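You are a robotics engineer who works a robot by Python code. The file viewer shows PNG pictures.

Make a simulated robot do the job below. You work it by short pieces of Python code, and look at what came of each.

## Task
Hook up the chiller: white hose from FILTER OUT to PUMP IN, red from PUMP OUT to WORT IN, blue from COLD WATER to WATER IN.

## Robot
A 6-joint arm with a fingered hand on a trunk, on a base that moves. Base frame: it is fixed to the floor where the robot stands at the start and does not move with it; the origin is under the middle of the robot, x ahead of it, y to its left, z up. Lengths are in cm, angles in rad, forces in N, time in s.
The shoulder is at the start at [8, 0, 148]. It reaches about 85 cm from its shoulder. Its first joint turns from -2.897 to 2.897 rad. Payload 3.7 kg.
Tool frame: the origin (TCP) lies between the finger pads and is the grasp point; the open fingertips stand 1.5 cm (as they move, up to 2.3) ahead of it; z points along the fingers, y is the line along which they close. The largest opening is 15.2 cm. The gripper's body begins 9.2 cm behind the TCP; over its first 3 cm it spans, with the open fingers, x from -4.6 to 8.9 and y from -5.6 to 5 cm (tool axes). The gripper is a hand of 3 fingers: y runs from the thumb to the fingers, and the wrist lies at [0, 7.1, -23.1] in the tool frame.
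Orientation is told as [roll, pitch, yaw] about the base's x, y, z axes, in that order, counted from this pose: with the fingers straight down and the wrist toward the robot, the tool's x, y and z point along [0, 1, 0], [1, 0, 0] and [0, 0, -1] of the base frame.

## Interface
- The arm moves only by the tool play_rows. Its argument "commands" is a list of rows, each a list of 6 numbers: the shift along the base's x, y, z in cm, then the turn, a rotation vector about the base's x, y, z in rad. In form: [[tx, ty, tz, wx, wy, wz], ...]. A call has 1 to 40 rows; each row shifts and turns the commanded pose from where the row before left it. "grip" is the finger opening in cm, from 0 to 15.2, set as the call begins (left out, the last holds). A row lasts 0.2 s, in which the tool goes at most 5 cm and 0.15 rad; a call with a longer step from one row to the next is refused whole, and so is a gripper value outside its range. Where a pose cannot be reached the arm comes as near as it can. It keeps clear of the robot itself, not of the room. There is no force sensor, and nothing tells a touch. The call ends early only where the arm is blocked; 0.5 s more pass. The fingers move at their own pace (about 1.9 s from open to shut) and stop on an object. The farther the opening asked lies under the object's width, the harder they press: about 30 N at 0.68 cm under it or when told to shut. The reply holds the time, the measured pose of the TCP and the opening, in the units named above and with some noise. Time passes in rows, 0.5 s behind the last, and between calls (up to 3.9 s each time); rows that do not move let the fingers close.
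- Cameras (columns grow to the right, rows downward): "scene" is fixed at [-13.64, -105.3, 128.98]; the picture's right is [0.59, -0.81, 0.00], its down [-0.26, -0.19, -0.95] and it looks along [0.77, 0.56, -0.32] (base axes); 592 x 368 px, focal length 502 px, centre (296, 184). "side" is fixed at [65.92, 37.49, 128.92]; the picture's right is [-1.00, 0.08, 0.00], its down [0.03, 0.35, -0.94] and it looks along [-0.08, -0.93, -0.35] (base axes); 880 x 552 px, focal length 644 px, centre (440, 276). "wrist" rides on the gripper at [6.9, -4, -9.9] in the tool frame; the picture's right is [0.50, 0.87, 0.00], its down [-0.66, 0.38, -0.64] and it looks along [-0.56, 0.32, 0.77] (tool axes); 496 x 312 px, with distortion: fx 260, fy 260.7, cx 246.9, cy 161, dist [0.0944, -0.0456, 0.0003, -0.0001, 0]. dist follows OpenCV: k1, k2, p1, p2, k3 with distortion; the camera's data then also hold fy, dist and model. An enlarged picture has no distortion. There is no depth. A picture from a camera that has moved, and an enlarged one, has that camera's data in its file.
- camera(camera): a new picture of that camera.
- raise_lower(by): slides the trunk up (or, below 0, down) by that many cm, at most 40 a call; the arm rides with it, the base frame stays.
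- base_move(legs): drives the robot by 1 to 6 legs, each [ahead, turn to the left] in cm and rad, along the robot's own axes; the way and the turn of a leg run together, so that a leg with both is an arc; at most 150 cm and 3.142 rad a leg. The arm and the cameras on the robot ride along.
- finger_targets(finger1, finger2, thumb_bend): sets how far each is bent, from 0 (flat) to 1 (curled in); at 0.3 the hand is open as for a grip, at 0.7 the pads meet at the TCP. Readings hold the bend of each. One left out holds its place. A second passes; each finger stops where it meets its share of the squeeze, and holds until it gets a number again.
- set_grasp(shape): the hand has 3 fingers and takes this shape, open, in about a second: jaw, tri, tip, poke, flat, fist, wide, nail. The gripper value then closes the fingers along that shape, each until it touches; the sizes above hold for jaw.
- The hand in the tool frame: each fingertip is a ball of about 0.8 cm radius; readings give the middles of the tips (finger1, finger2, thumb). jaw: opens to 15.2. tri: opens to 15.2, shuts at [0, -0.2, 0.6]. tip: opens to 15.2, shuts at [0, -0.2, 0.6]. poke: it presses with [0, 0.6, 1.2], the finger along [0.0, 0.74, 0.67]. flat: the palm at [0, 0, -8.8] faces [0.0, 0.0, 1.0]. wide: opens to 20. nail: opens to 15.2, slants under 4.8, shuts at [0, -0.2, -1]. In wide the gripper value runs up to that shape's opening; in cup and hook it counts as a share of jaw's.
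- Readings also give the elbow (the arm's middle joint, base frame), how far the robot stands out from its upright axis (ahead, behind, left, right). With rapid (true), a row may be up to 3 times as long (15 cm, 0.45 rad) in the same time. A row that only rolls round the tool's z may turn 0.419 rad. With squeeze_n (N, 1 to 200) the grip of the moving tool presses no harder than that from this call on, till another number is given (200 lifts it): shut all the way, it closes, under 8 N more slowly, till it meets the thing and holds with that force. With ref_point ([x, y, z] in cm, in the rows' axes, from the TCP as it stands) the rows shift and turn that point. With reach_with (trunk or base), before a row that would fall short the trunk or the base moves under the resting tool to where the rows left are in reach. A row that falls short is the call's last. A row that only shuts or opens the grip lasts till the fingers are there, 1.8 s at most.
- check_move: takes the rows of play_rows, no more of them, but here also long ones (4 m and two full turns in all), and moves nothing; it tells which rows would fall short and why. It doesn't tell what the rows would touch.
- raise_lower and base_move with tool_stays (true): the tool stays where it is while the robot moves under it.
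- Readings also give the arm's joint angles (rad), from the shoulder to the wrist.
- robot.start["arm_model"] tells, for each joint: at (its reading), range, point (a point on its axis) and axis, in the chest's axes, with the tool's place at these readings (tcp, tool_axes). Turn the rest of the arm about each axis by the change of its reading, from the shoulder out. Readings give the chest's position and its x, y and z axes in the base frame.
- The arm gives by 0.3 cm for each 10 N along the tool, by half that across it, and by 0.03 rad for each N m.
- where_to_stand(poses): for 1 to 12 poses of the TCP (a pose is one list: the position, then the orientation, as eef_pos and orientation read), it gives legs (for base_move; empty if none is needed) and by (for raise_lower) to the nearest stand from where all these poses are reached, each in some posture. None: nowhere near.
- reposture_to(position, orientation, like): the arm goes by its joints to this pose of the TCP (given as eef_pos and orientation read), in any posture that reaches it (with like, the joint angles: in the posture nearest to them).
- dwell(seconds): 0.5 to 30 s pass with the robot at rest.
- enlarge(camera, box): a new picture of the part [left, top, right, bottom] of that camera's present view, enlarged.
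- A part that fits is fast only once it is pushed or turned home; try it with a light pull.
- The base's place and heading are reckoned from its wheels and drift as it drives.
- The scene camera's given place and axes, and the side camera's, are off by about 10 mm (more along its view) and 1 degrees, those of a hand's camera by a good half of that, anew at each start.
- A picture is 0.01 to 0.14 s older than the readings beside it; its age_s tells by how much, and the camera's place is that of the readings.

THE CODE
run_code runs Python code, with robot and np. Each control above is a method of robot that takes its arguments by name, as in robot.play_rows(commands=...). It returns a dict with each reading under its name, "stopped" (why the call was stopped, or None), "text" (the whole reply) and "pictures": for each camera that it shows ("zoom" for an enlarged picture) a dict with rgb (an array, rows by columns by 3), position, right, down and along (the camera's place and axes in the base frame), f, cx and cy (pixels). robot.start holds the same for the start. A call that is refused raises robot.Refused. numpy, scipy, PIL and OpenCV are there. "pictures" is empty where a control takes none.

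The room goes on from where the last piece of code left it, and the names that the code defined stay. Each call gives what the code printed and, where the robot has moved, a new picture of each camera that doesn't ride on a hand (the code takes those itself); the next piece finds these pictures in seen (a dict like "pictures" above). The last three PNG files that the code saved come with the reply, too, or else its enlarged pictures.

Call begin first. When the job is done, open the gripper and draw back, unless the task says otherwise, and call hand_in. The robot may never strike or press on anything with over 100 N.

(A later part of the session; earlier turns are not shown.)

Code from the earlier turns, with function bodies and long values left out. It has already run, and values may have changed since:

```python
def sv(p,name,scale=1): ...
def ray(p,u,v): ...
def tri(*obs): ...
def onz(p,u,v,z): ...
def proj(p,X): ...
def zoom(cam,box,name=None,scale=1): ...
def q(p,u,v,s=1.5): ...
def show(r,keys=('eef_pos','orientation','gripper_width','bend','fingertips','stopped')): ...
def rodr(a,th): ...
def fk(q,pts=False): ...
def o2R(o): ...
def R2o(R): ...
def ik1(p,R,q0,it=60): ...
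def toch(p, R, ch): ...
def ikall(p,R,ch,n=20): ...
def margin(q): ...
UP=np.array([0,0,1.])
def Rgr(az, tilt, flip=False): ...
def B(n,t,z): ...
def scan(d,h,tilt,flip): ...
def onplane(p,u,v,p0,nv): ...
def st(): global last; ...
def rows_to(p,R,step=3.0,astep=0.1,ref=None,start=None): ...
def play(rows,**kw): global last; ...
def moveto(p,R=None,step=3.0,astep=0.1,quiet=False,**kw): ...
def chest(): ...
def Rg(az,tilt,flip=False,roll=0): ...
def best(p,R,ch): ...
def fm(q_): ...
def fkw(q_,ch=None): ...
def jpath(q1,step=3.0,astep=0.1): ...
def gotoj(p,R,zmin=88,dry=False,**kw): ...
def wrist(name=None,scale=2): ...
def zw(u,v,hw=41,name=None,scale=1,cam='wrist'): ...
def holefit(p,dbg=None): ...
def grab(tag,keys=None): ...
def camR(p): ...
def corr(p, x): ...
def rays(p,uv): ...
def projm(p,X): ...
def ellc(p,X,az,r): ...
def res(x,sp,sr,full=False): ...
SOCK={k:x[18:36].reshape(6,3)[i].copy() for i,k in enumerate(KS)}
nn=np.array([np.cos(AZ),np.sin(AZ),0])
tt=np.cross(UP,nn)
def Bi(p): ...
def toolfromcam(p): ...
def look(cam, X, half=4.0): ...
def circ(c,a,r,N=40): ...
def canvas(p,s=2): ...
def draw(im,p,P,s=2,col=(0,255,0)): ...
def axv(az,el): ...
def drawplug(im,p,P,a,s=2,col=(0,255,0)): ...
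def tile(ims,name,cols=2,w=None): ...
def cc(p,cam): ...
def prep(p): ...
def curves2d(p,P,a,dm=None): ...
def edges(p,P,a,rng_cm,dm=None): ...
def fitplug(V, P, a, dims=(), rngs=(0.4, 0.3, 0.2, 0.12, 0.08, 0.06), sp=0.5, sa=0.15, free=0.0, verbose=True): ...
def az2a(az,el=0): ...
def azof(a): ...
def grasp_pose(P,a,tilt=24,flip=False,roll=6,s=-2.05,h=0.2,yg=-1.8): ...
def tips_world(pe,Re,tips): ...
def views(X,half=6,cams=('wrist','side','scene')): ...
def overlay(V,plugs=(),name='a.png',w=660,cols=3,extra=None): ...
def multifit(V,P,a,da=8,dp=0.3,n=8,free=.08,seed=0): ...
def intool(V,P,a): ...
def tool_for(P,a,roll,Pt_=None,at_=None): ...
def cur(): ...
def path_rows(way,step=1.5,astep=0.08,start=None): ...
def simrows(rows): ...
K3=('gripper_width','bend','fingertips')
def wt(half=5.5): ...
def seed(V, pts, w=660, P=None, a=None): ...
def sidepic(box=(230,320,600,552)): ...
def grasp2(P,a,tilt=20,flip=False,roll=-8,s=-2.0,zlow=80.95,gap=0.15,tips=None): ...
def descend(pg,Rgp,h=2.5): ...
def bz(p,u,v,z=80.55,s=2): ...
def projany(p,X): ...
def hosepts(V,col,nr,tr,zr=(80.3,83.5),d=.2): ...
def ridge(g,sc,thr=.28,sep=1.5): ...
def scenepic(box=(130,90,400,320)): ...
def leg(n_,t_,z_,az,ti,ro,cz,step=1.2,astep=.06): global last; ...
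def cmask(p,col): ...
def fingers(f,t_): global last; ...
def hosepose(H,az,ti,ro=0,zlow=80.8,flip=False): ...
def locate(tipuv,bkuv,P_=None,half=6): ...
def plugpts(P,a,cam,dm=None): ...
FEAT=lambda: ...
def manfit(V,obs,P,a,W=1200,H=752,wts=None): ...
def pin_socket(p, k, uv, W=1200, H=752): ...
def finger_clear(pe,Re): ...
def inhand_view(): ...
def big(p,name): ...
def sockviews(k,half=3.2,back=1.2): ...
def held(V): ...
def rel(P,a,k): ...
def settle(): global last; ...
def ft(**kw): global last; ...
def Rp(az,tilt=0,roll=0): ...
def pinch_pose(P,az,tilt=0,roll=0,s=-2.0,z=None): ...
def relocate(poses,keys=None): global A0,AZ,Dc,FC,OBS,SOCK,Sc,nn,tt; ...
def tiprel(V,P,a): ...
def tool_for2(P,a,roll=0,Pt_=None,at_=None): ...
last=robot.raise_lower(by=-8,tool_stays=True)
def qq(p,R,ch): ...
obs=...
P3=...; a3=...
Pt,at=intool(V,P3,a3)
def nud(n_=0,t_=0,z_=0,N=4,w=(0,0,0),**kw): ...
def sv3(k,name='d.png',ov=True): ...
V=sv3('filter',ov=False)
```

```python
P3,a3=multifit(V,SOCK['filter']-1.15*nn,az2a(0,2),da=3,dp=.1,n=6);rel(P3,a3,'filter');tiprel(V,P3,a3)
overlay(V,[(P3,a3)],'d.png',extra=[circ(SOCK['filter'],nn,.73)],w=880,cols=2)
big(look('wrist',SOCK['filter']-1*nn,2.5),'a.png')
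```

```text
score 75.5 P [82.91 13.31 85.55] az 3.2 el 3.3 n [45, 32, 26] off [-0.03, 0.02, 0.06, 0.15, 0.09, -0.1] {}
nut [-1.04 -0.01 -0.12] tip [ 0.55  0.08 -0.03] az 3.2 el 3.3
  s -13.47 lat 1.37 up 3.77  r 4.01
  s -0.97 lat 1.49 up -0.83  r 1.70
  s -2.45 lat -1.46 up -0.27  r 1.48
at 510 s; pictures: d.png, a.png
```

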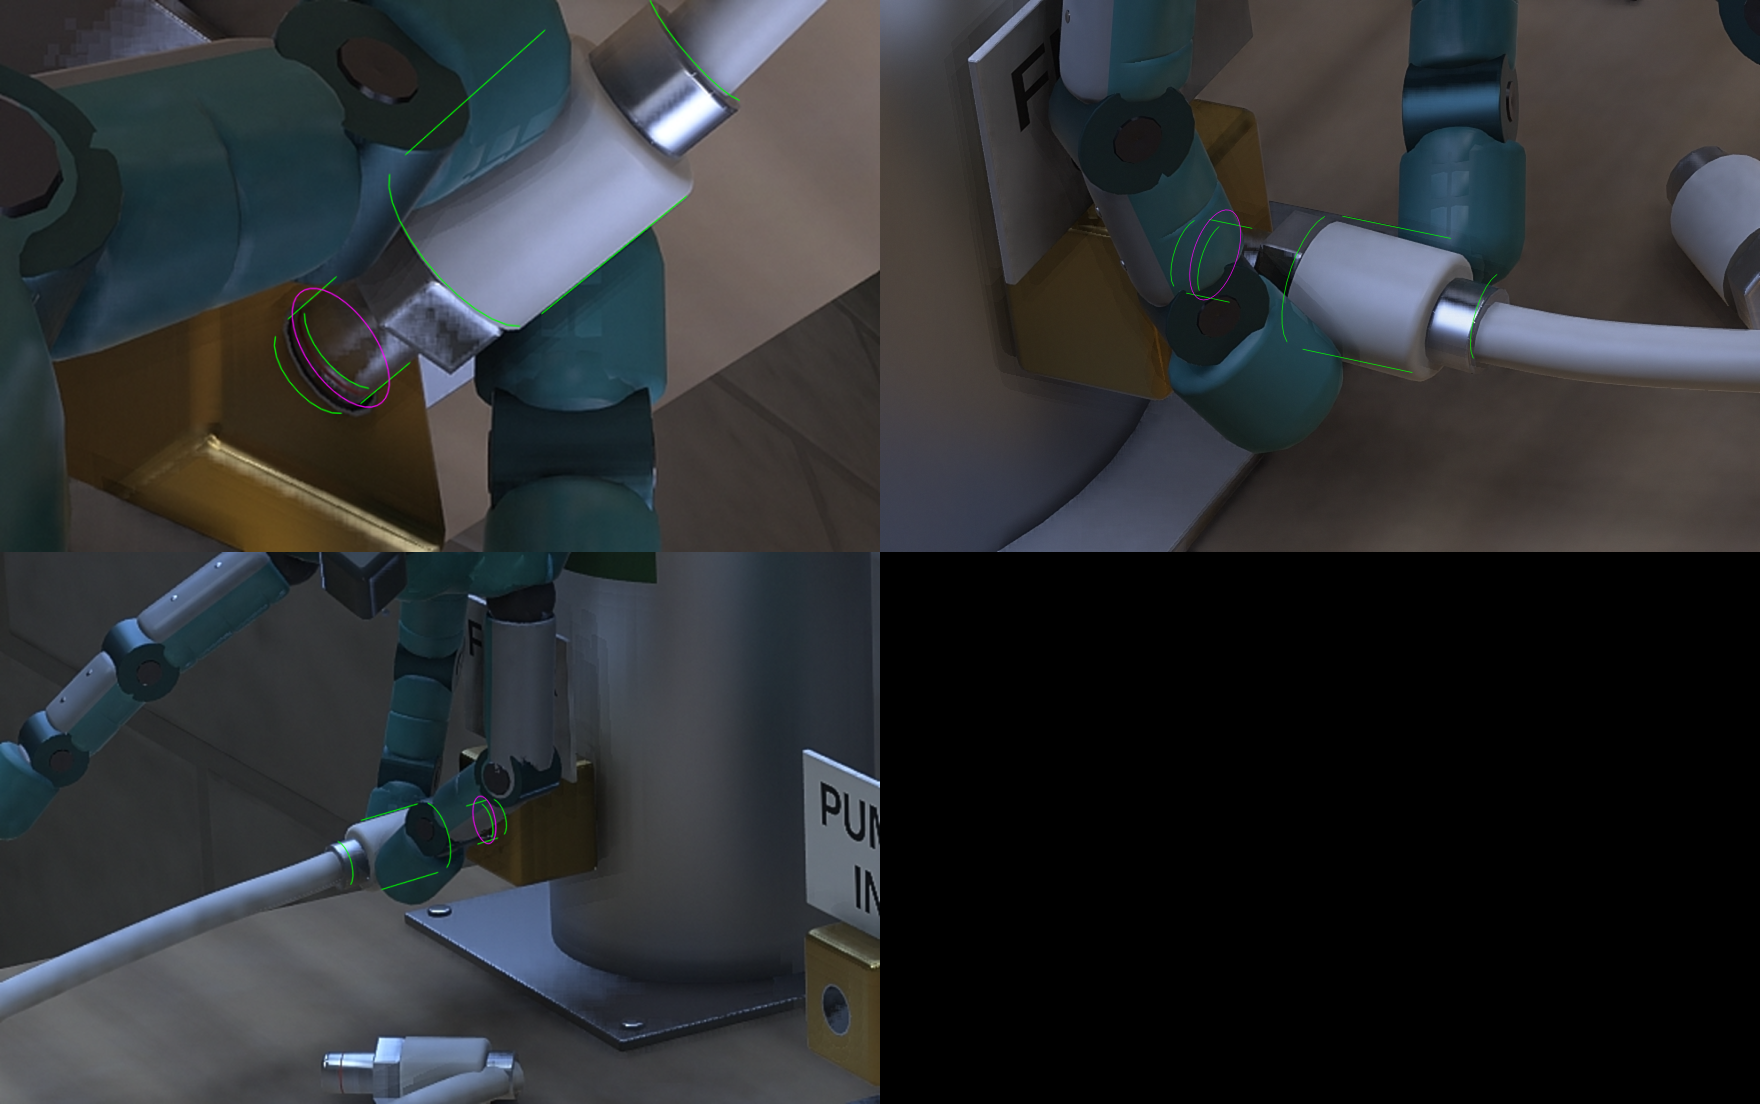

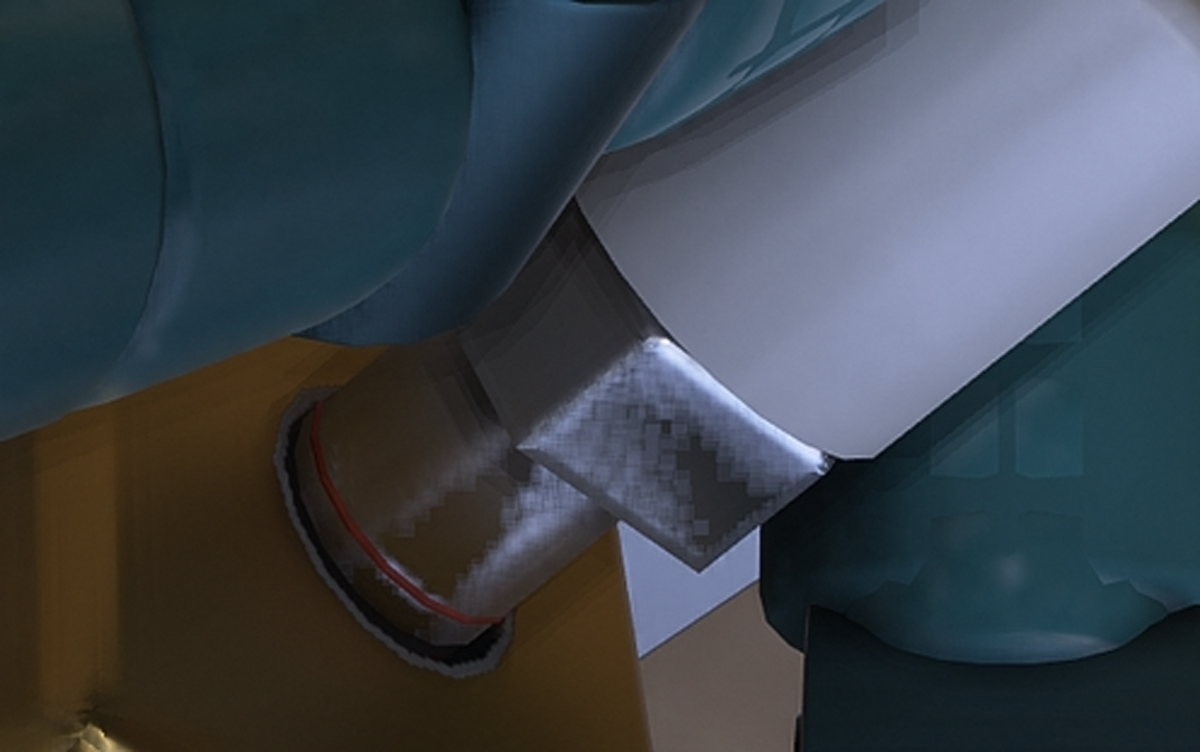

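```python
pe,Re=cur();tp=np.array(last['fingertips'])@Re.T
L=tp[1]-tp[2];L/=np.linalg.norm(L);M=(tp[1]+tp[2])/2+0.4*UP;print(Bi(L),Bi(pe+M))
nud(0,0.12,0.12,6,w=-np.radians(13)*L,ref_point=[float(x) for x in M])
V=sv3('filter','c.png',ov=False)
nud(0.5,0,0,5)
V=sv3('filter',ov=False)
```

```text
[ 0.4   0.9  -0.14] [81.24 13.23 85.3 ]
nut [-1.02  0.15  0.82] tip [0.45 0.26 1.43] az 3.9 el 22.4
{'gripper_width': 10.59, 'bend': [0.01, 0.58, 0.67], 'fingertips': [[9.94, 5.67, -1.31], [-2.38, 1.28, 1.24], [-0.01, -0.94, 0.43]]}
nut [-0.5   0.24  0.9 ] tip [0.98 0.34 1.5 ] az 3.9 el 22.2
{'gripper_width': 10.59, 'bend': [0.01, 0.58, 0.67], 'fingertips': [[9.94, 5.67, -1.31], [-2.38, 1.28, 1.24], [-0.01, -0.94, 0.43]]}
at 513 s; pictures: scene, side, c.png, d.png
```

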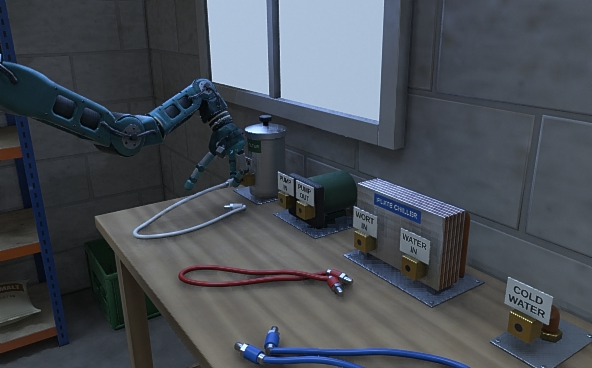

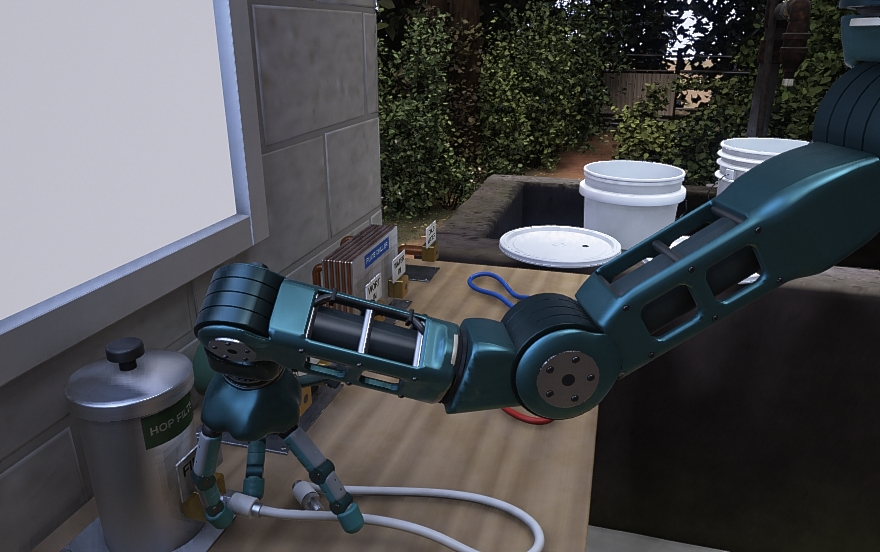

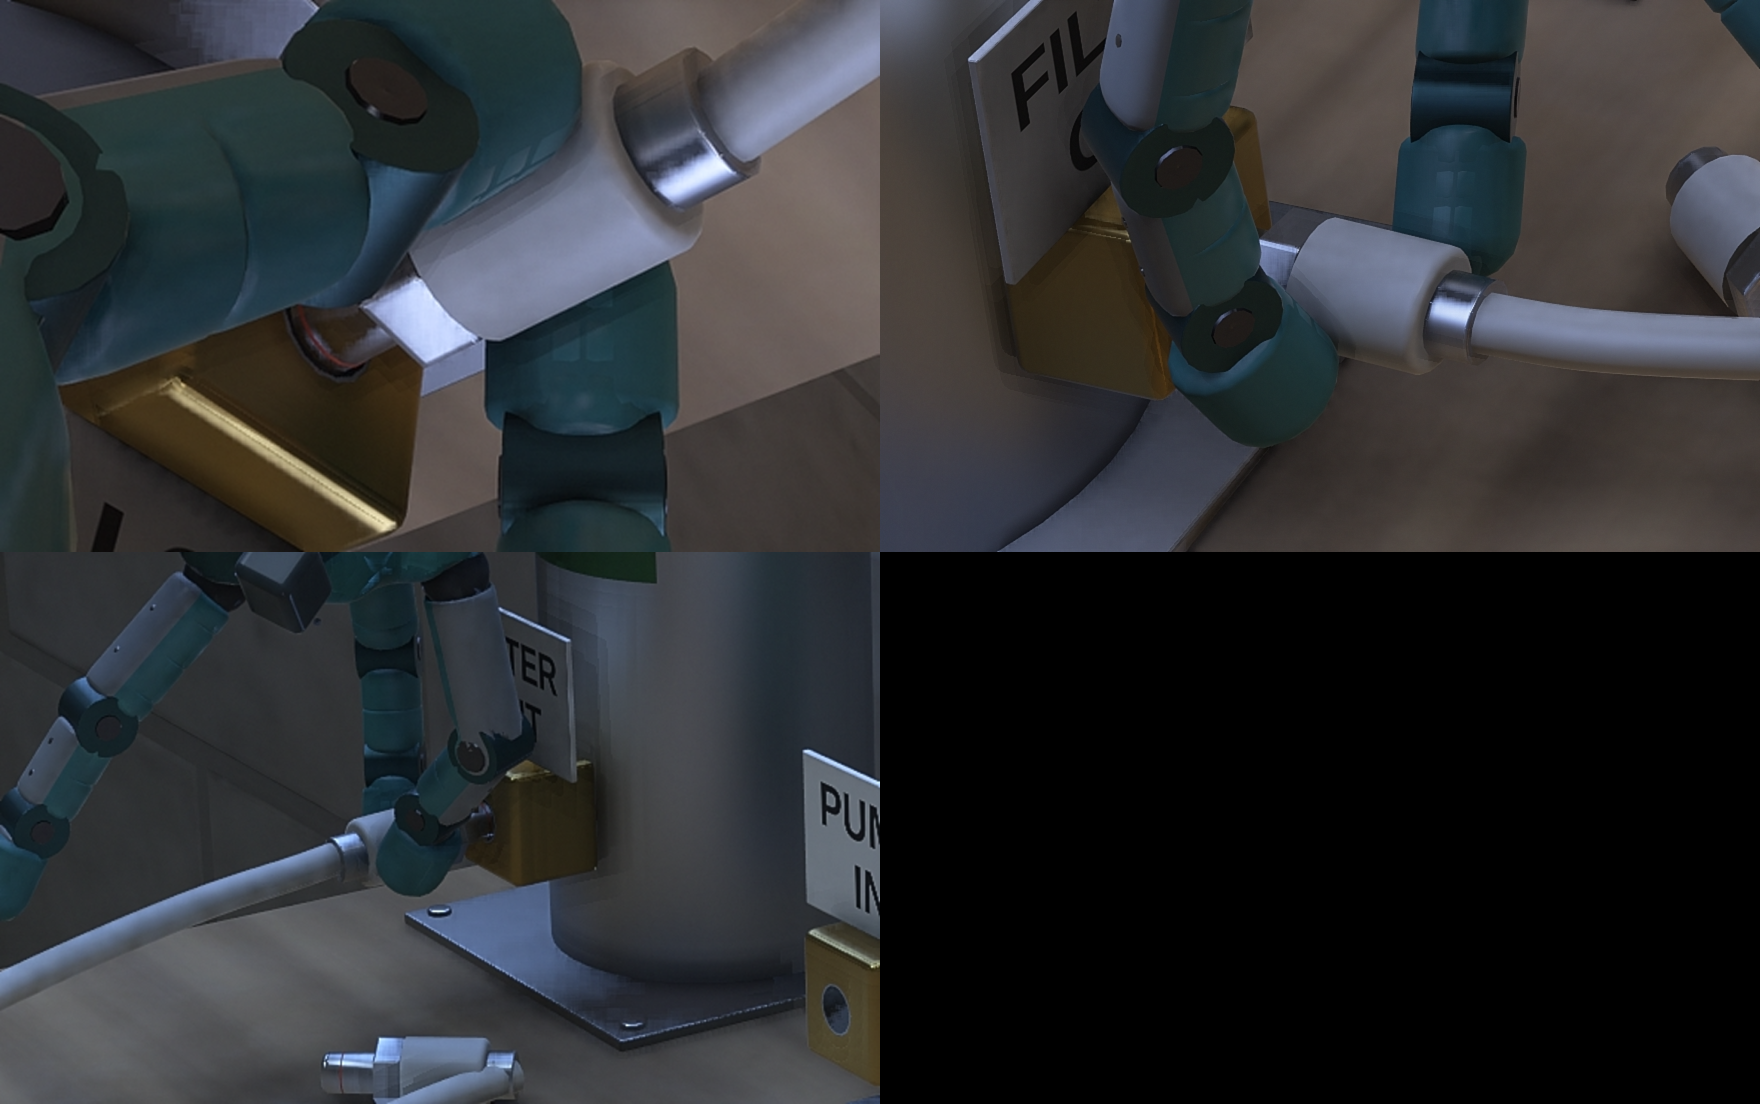

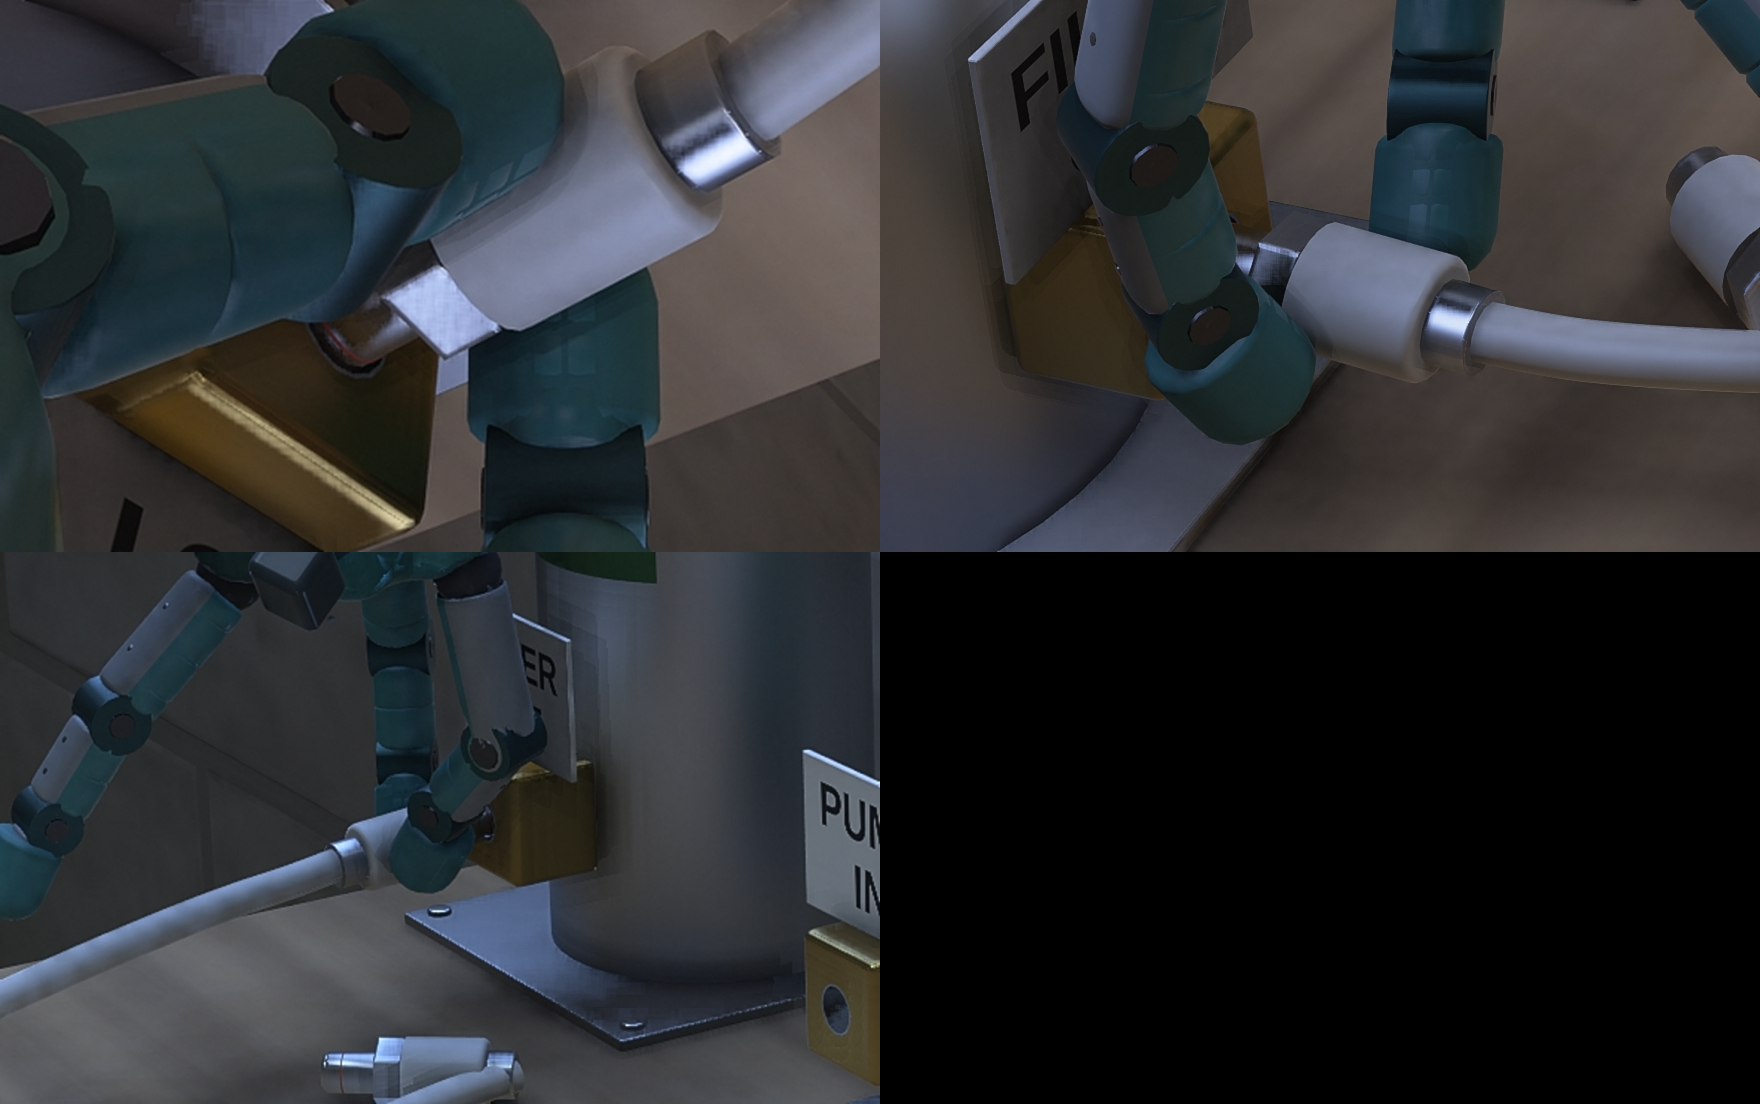

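```python
k='filter'
Vb=[look('wrist',SOCK[k]-2*nn,3.6),look('side',SOCK[k]-2.5*nn,3),look('scene',SOCK[k]-1.5*nn,3)]
overlay(Vb,[(SOCK[k]-1.1*nn,nn)],'d.png',extra=[circ(SOCK[k],nn,.73)],w=880,cols=2)
big(Vb[0],'a.png');big(Vb[1],'b.png')
```

```text
at 513 s; pictures: d.png, a.png, b.png
```

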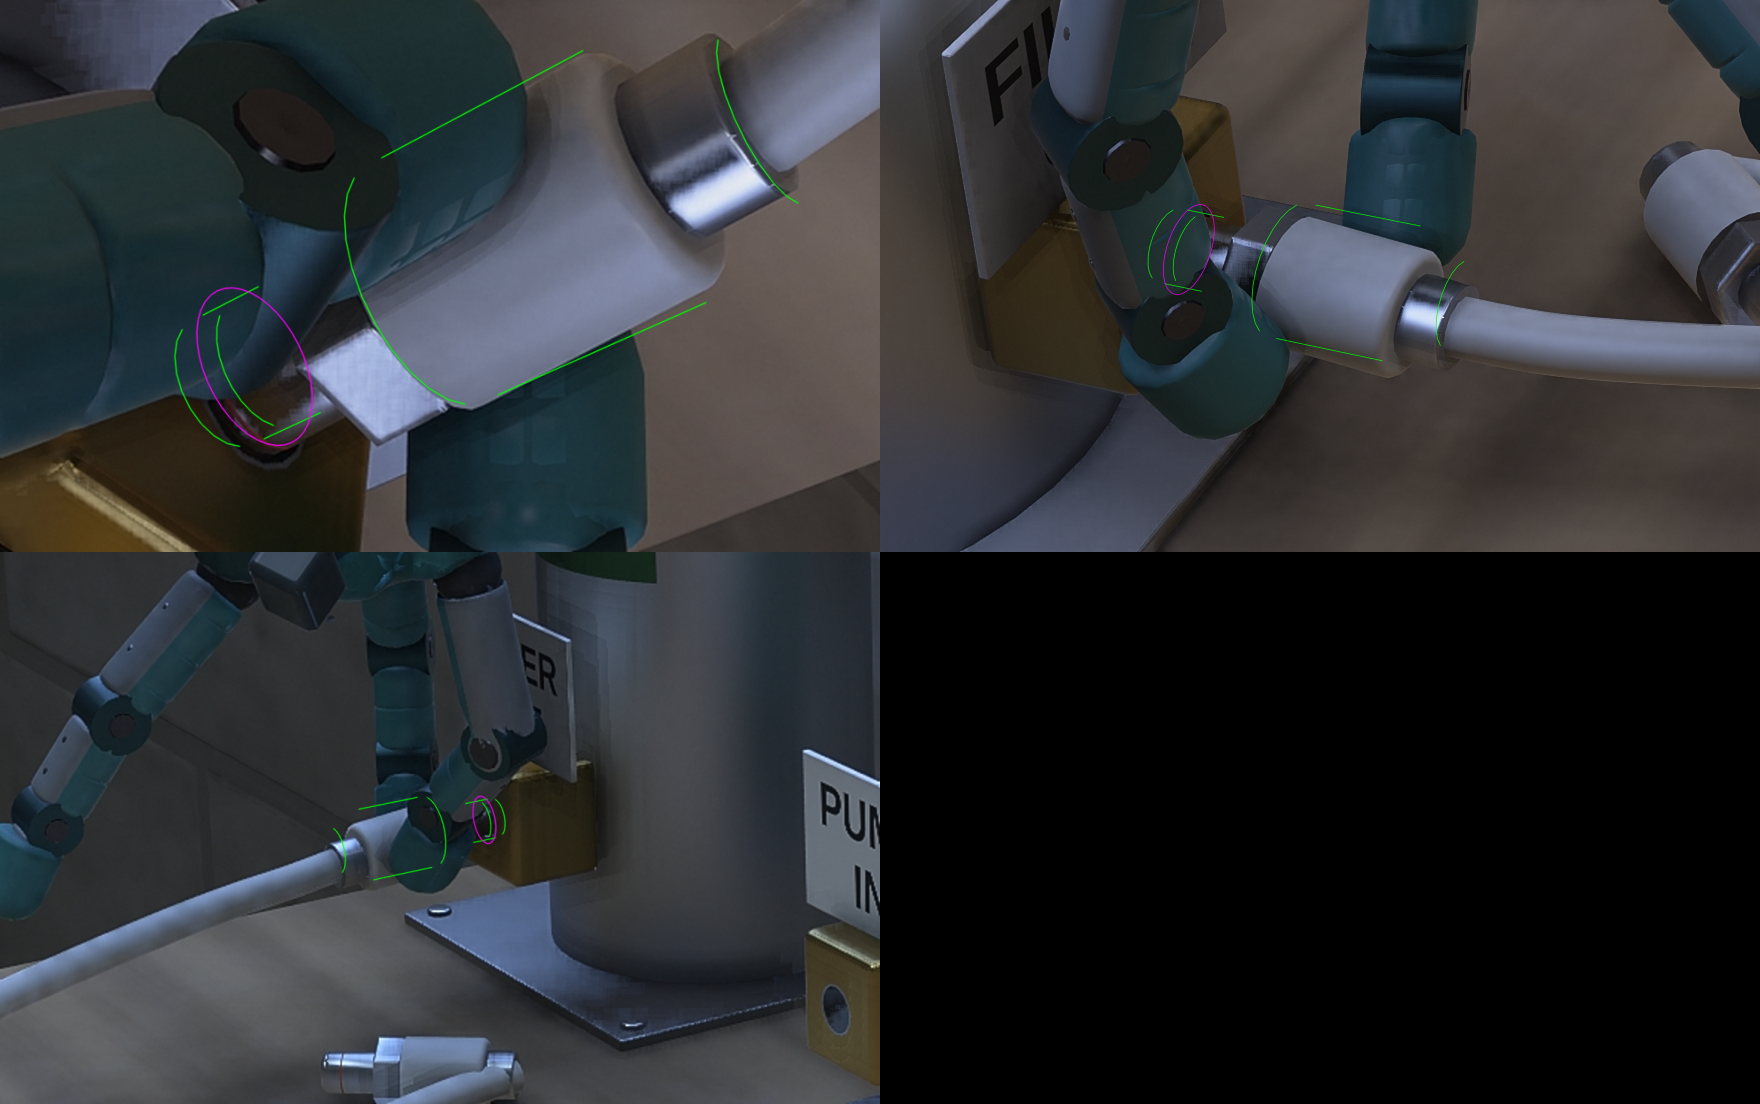

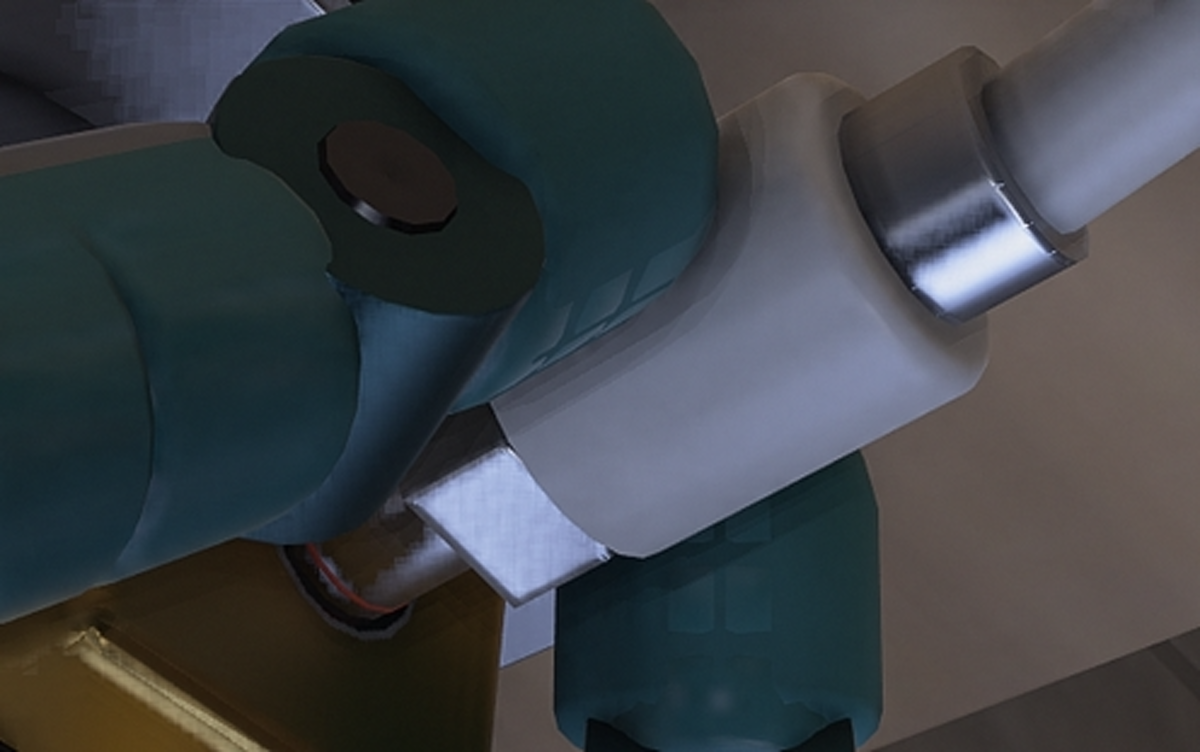

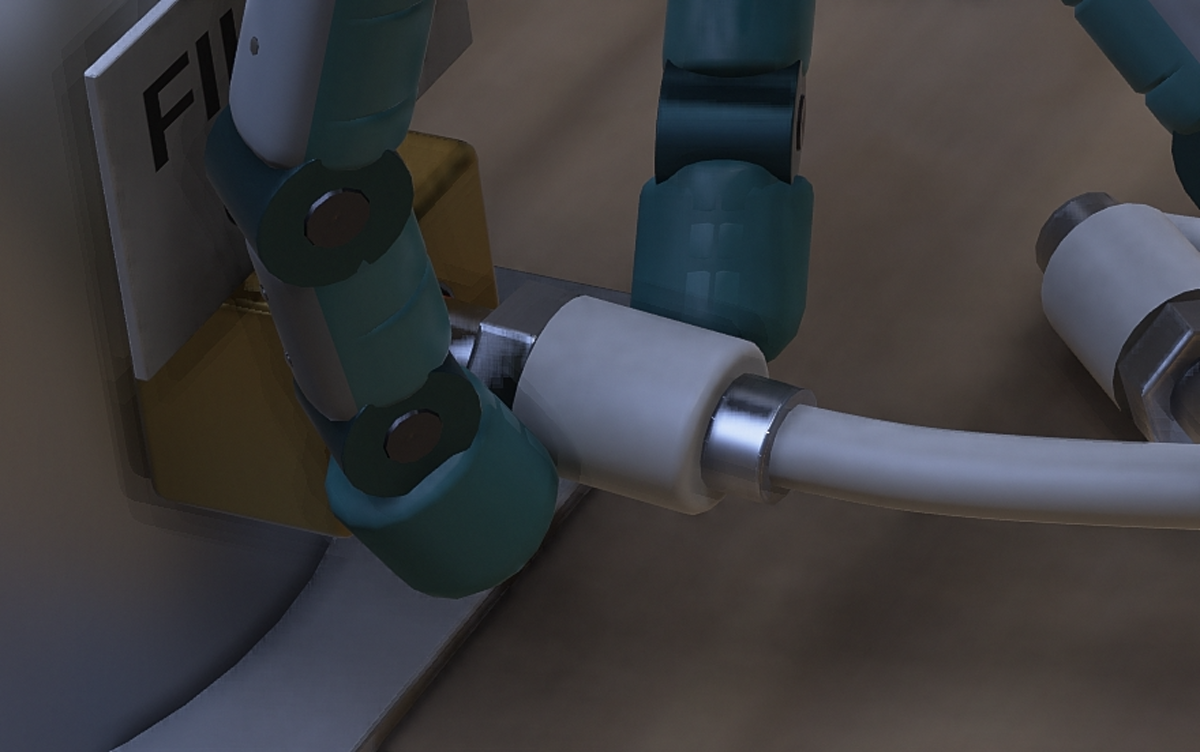

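```python
def ideal(k,d=1.1,name='d.png'):
    Vb=[look('wrist',SOCK[k]-2*nn,4.2),look('side',SOCK[k]-2.5*nn,3),look('scene',SOCK[k]-1.5*nn,3)]
    overlay(Vb,[(SOCK[k]-d*nn,nn)],name,extra=[circ(SOCK[k],nn,.73)],w=880,cols=2);show(last,K3);print(Bi(Vb[0]['tool'][0]));return Vb
nud(0,0,0.4,4);Vb=ideal(k,1.1,'c.png')
nud(0.3,0,0,3);Vb=ideal(k,1.1,'d.png')
```

```text
{'gripper_width': 10.59, 'bend': [0.01, 0.58, 0.67], 'fingertips': [[9.94, 5.67, -1.31], [-2.39, 1.35, 1.27], [-0.01, -0.94, 0.43]]}
[80.82 12.63 86.17]
{'gripper_width': 10.59, 'bend': [0.01, 0.58, 0.67], 'fingertips': [[9.94, 5.67, -1.31], [-2.39, 1.35, 1.27], [-0.01, -0.94, 0.43]]}
[80.98 12.64 86.26]
at 514 s; pictures: scene, side, c.png, d.png
```

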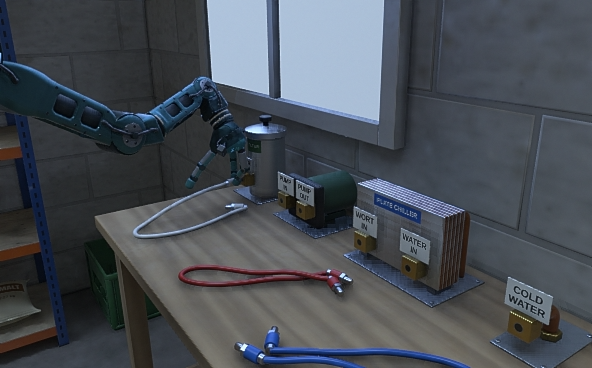

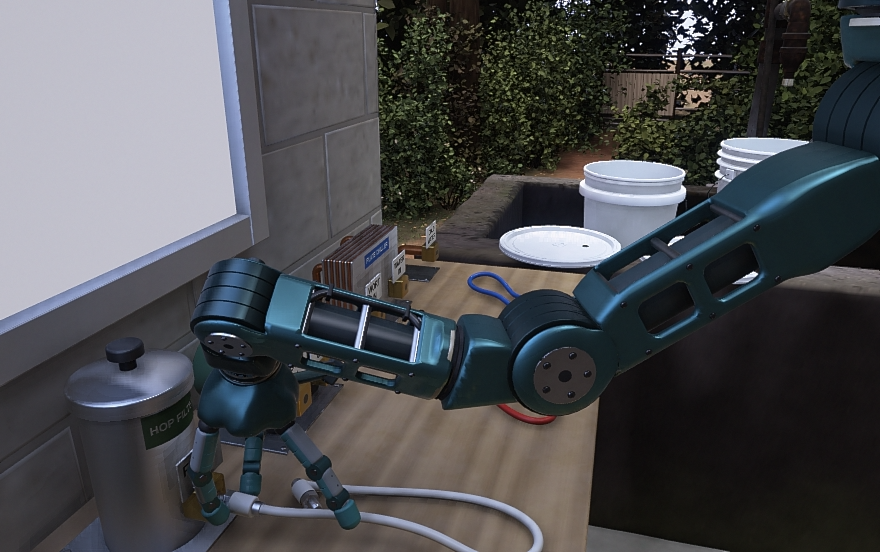

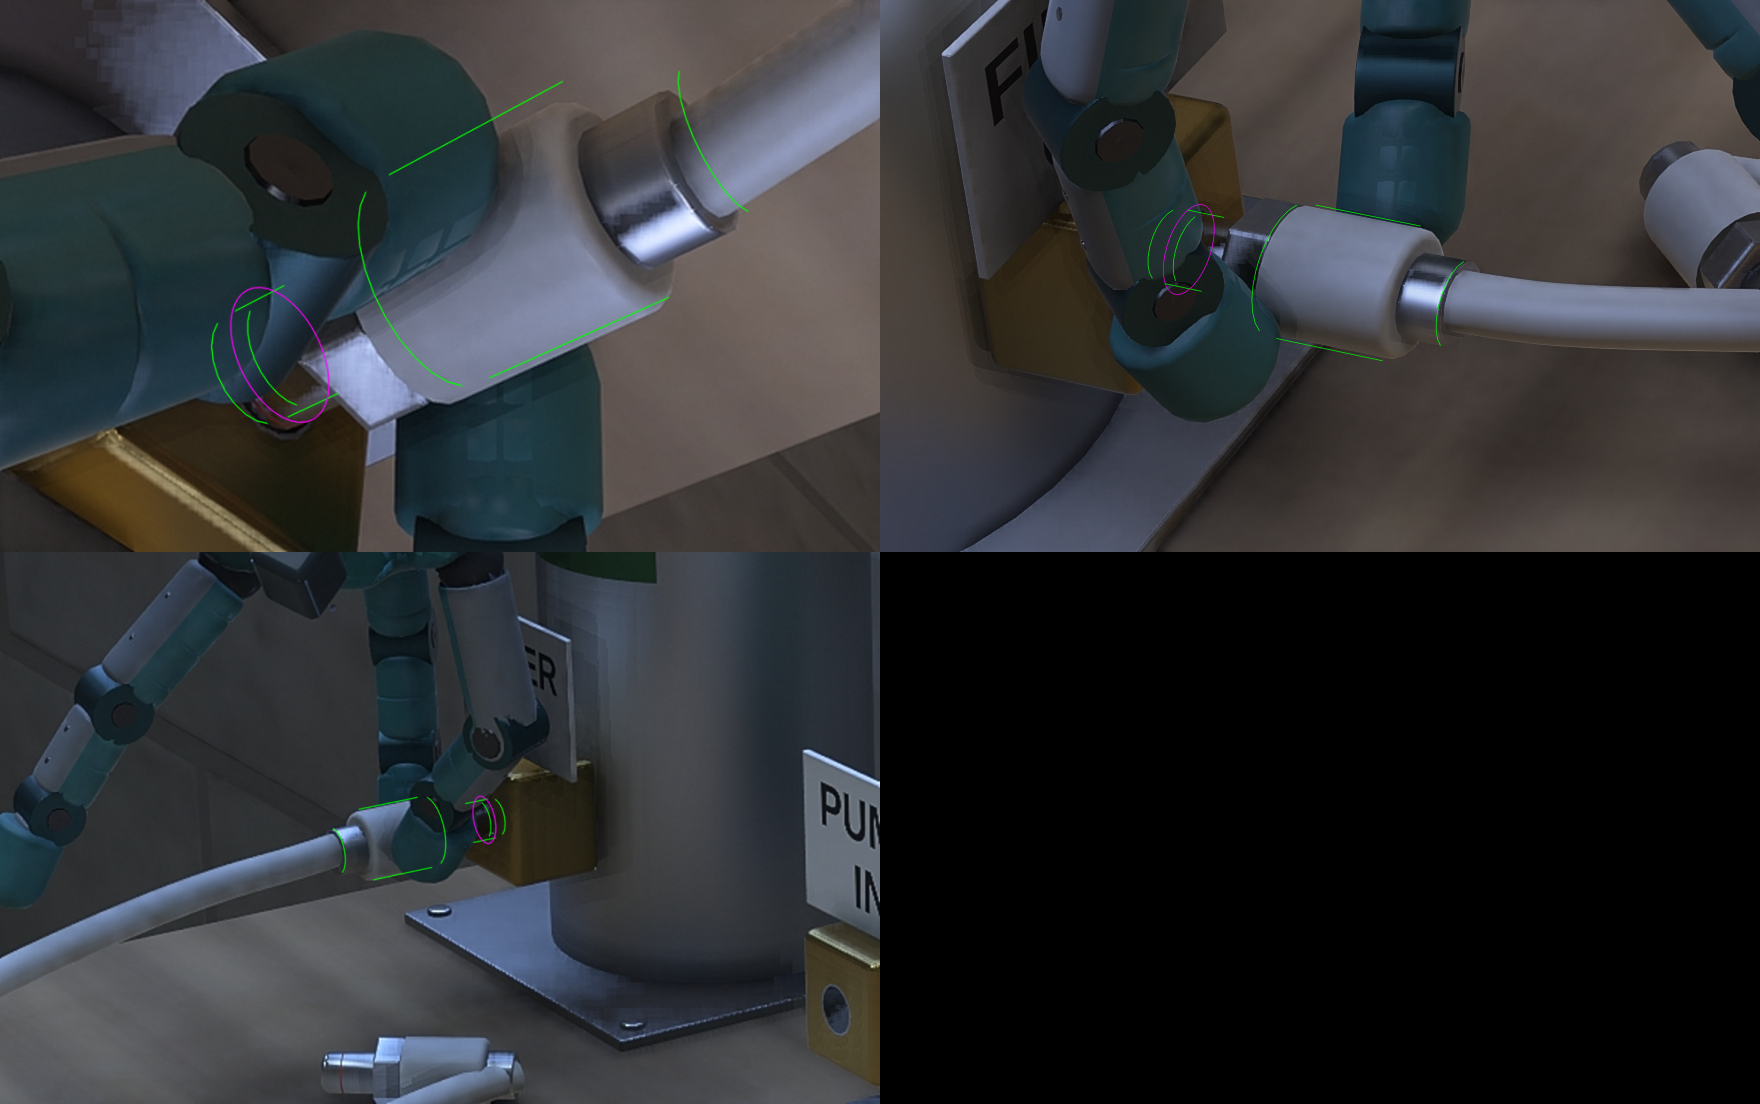

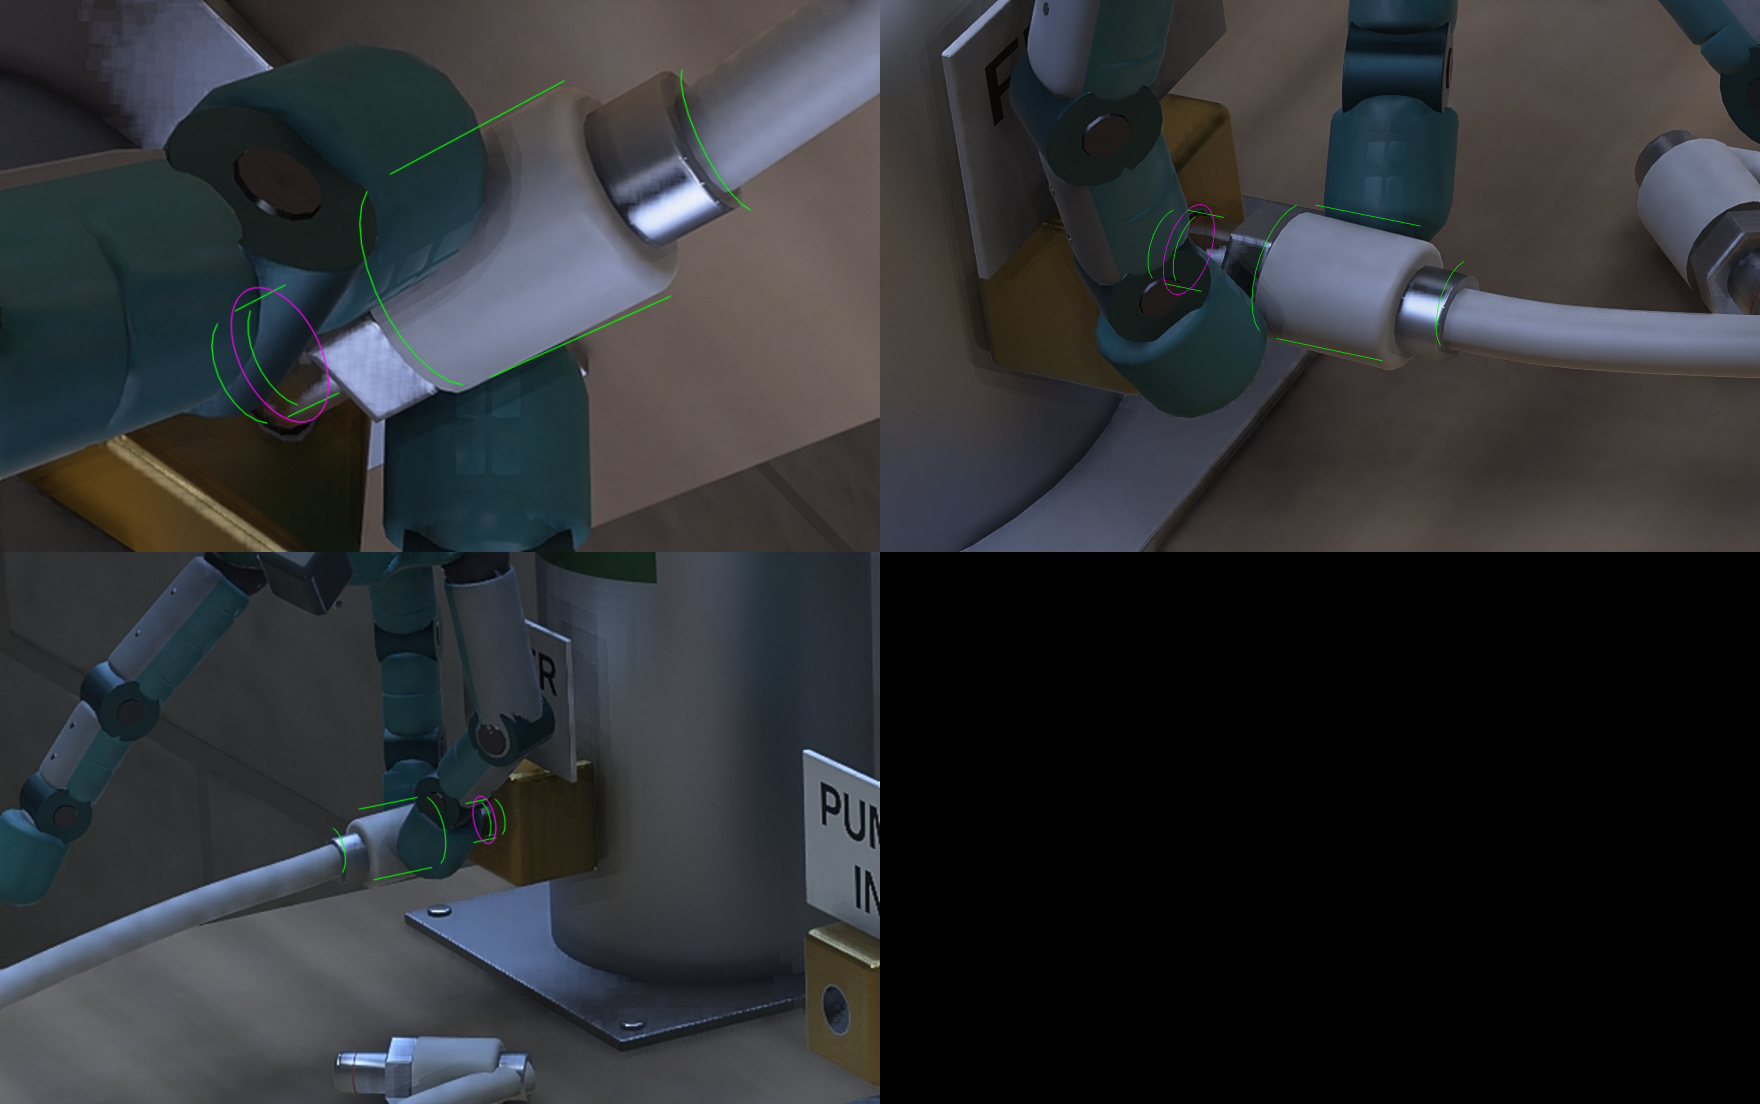

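```python
pe,Re=cur();tp=np.array(last['fingertips'])@Re.T
M=(tp[1]+tp[2])/2+0.4*UP
nud(-0.05,0,0.05,8,w=np.radians(18)*UP,ref_point=[float(x) for x in M],squeeze_n=35)
Vb=ideal(k,1.1,'c.png')
print(tips_world(*cur(),np.array(last['fingertips'])))
```

```text
{'gripper_width': 10.49, 'bend': [0.01, 0.58, 0.68], 'fingertips': [[9.94, 5.67, -1.31], [-2.39, 1.35, 1.27], [0.05, -0.77, 0.38]]}
[81.28 12.2  86.37]
[[70.01  9.84 86.69]
 [82.26 14.89 85.42]
 [81.77 11.62 85.97]]
at 517 s; pictures: scene, side, c.png
```

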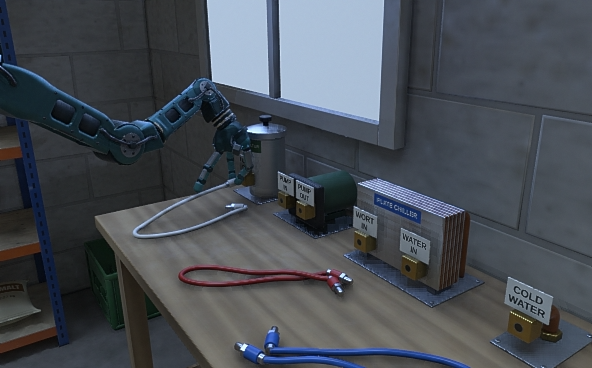

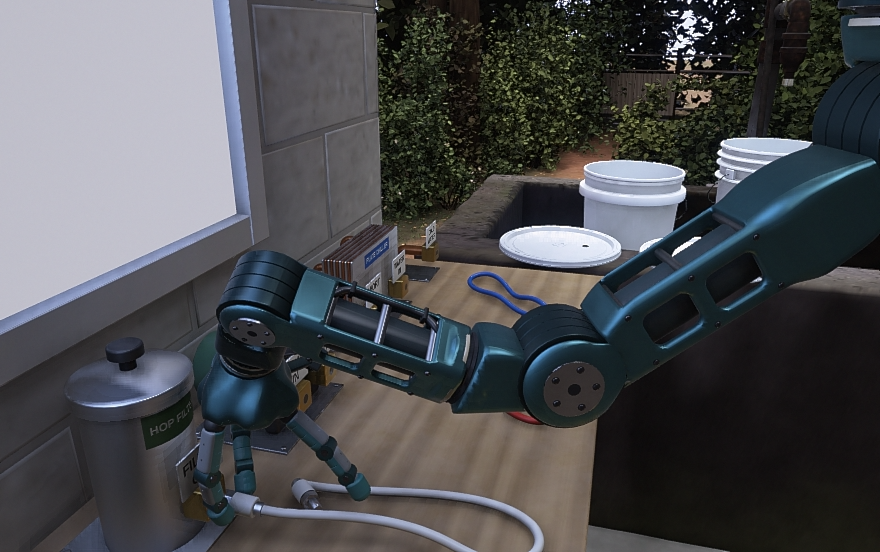

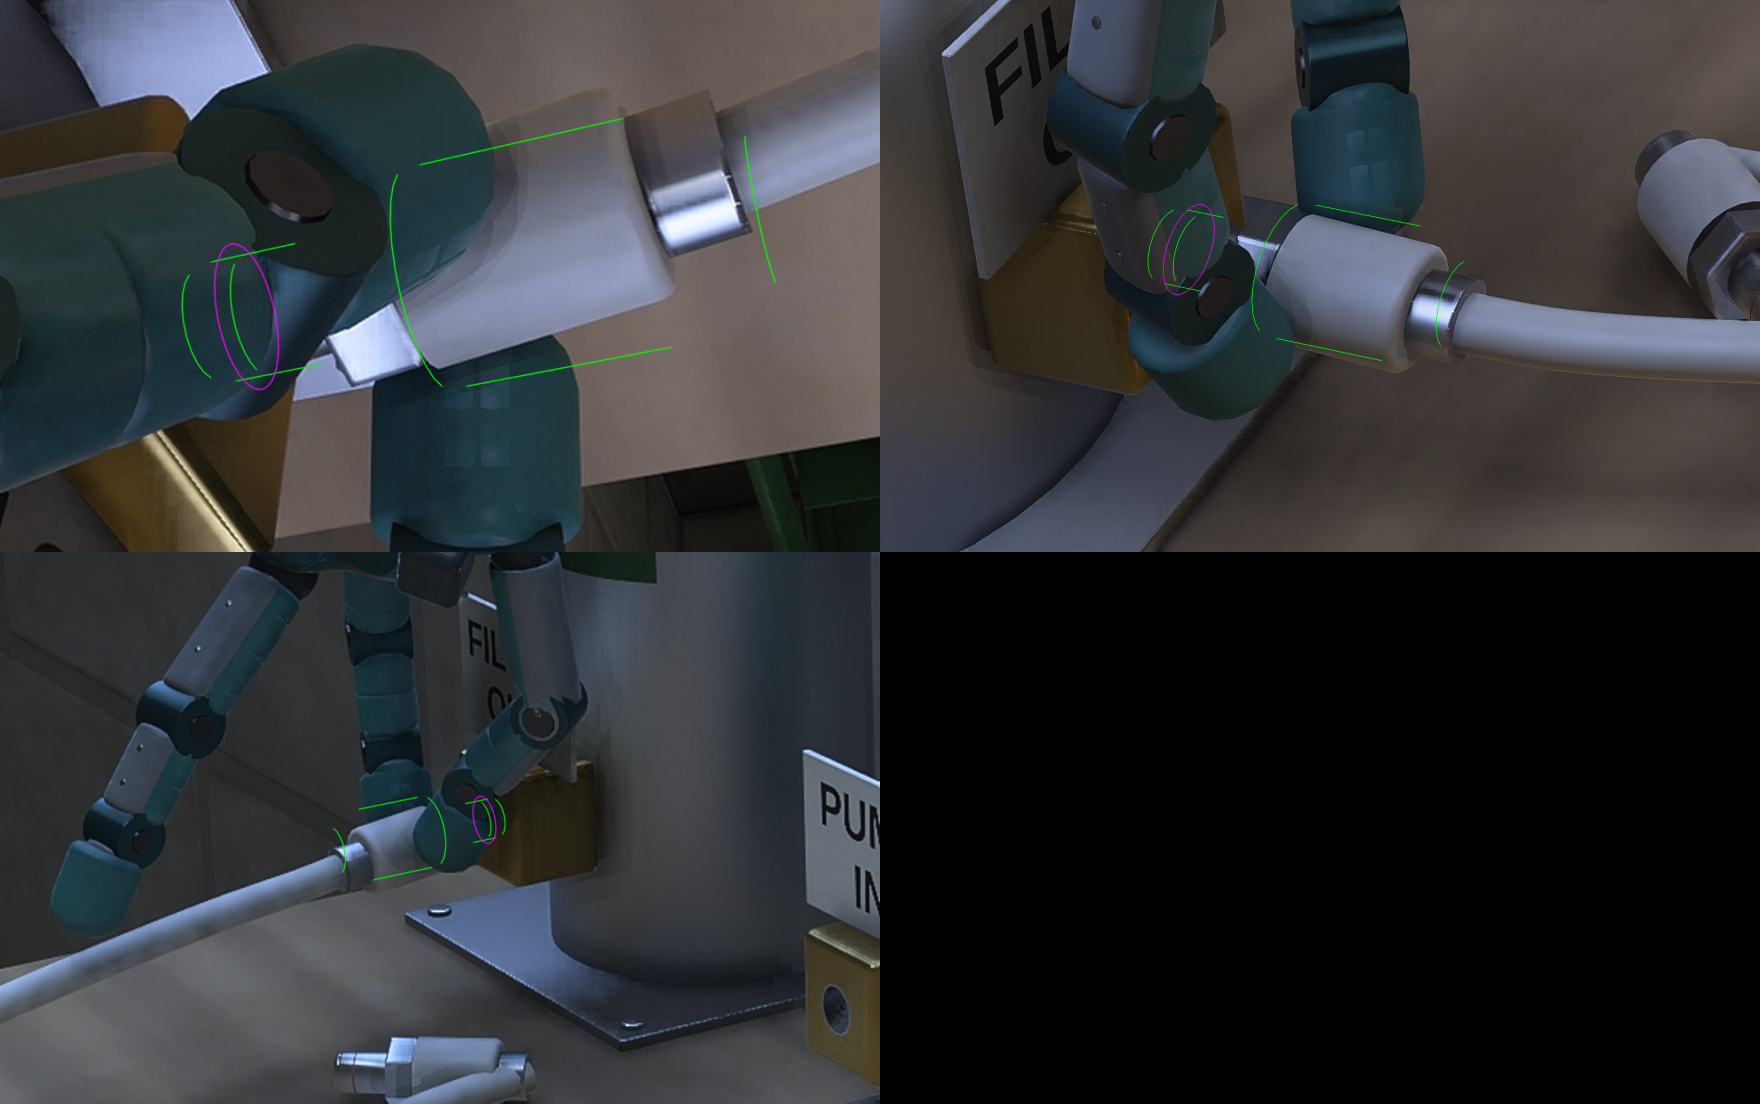

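```python
ft(finger2=0.78,thumb_bend=0.78);show(last,K3);settle()
Vb=ideal(k,1.1,'c.png')
print(tips_world(*cur(),np.array(last['fingertips'])))
```

```text
{'gripper_width': 10.11, 'bend': [0.01, 0.57, 0.73], 'fingertips': [[9.94, 5.67, -1.31], [-2.51, 1.54, 1.28], [-0.01, -0.07, 0.14]]}
{'gripper_width': 10.11, 'bend': [0.01, 0.57, 0.73], 'fingertips': [[9.94, 5.67, -1.31], [-2.51, 1.54, 1.28], [-0.01, -0.07, 0.14]]}
[81.21 12.35 86.3 ]
[[69.95  9.98 86.65]
 [82.16 15.27 85.36]
 [81.27 12.32 86.16]]
at 518 s; pictures: scene, side, c.png
```

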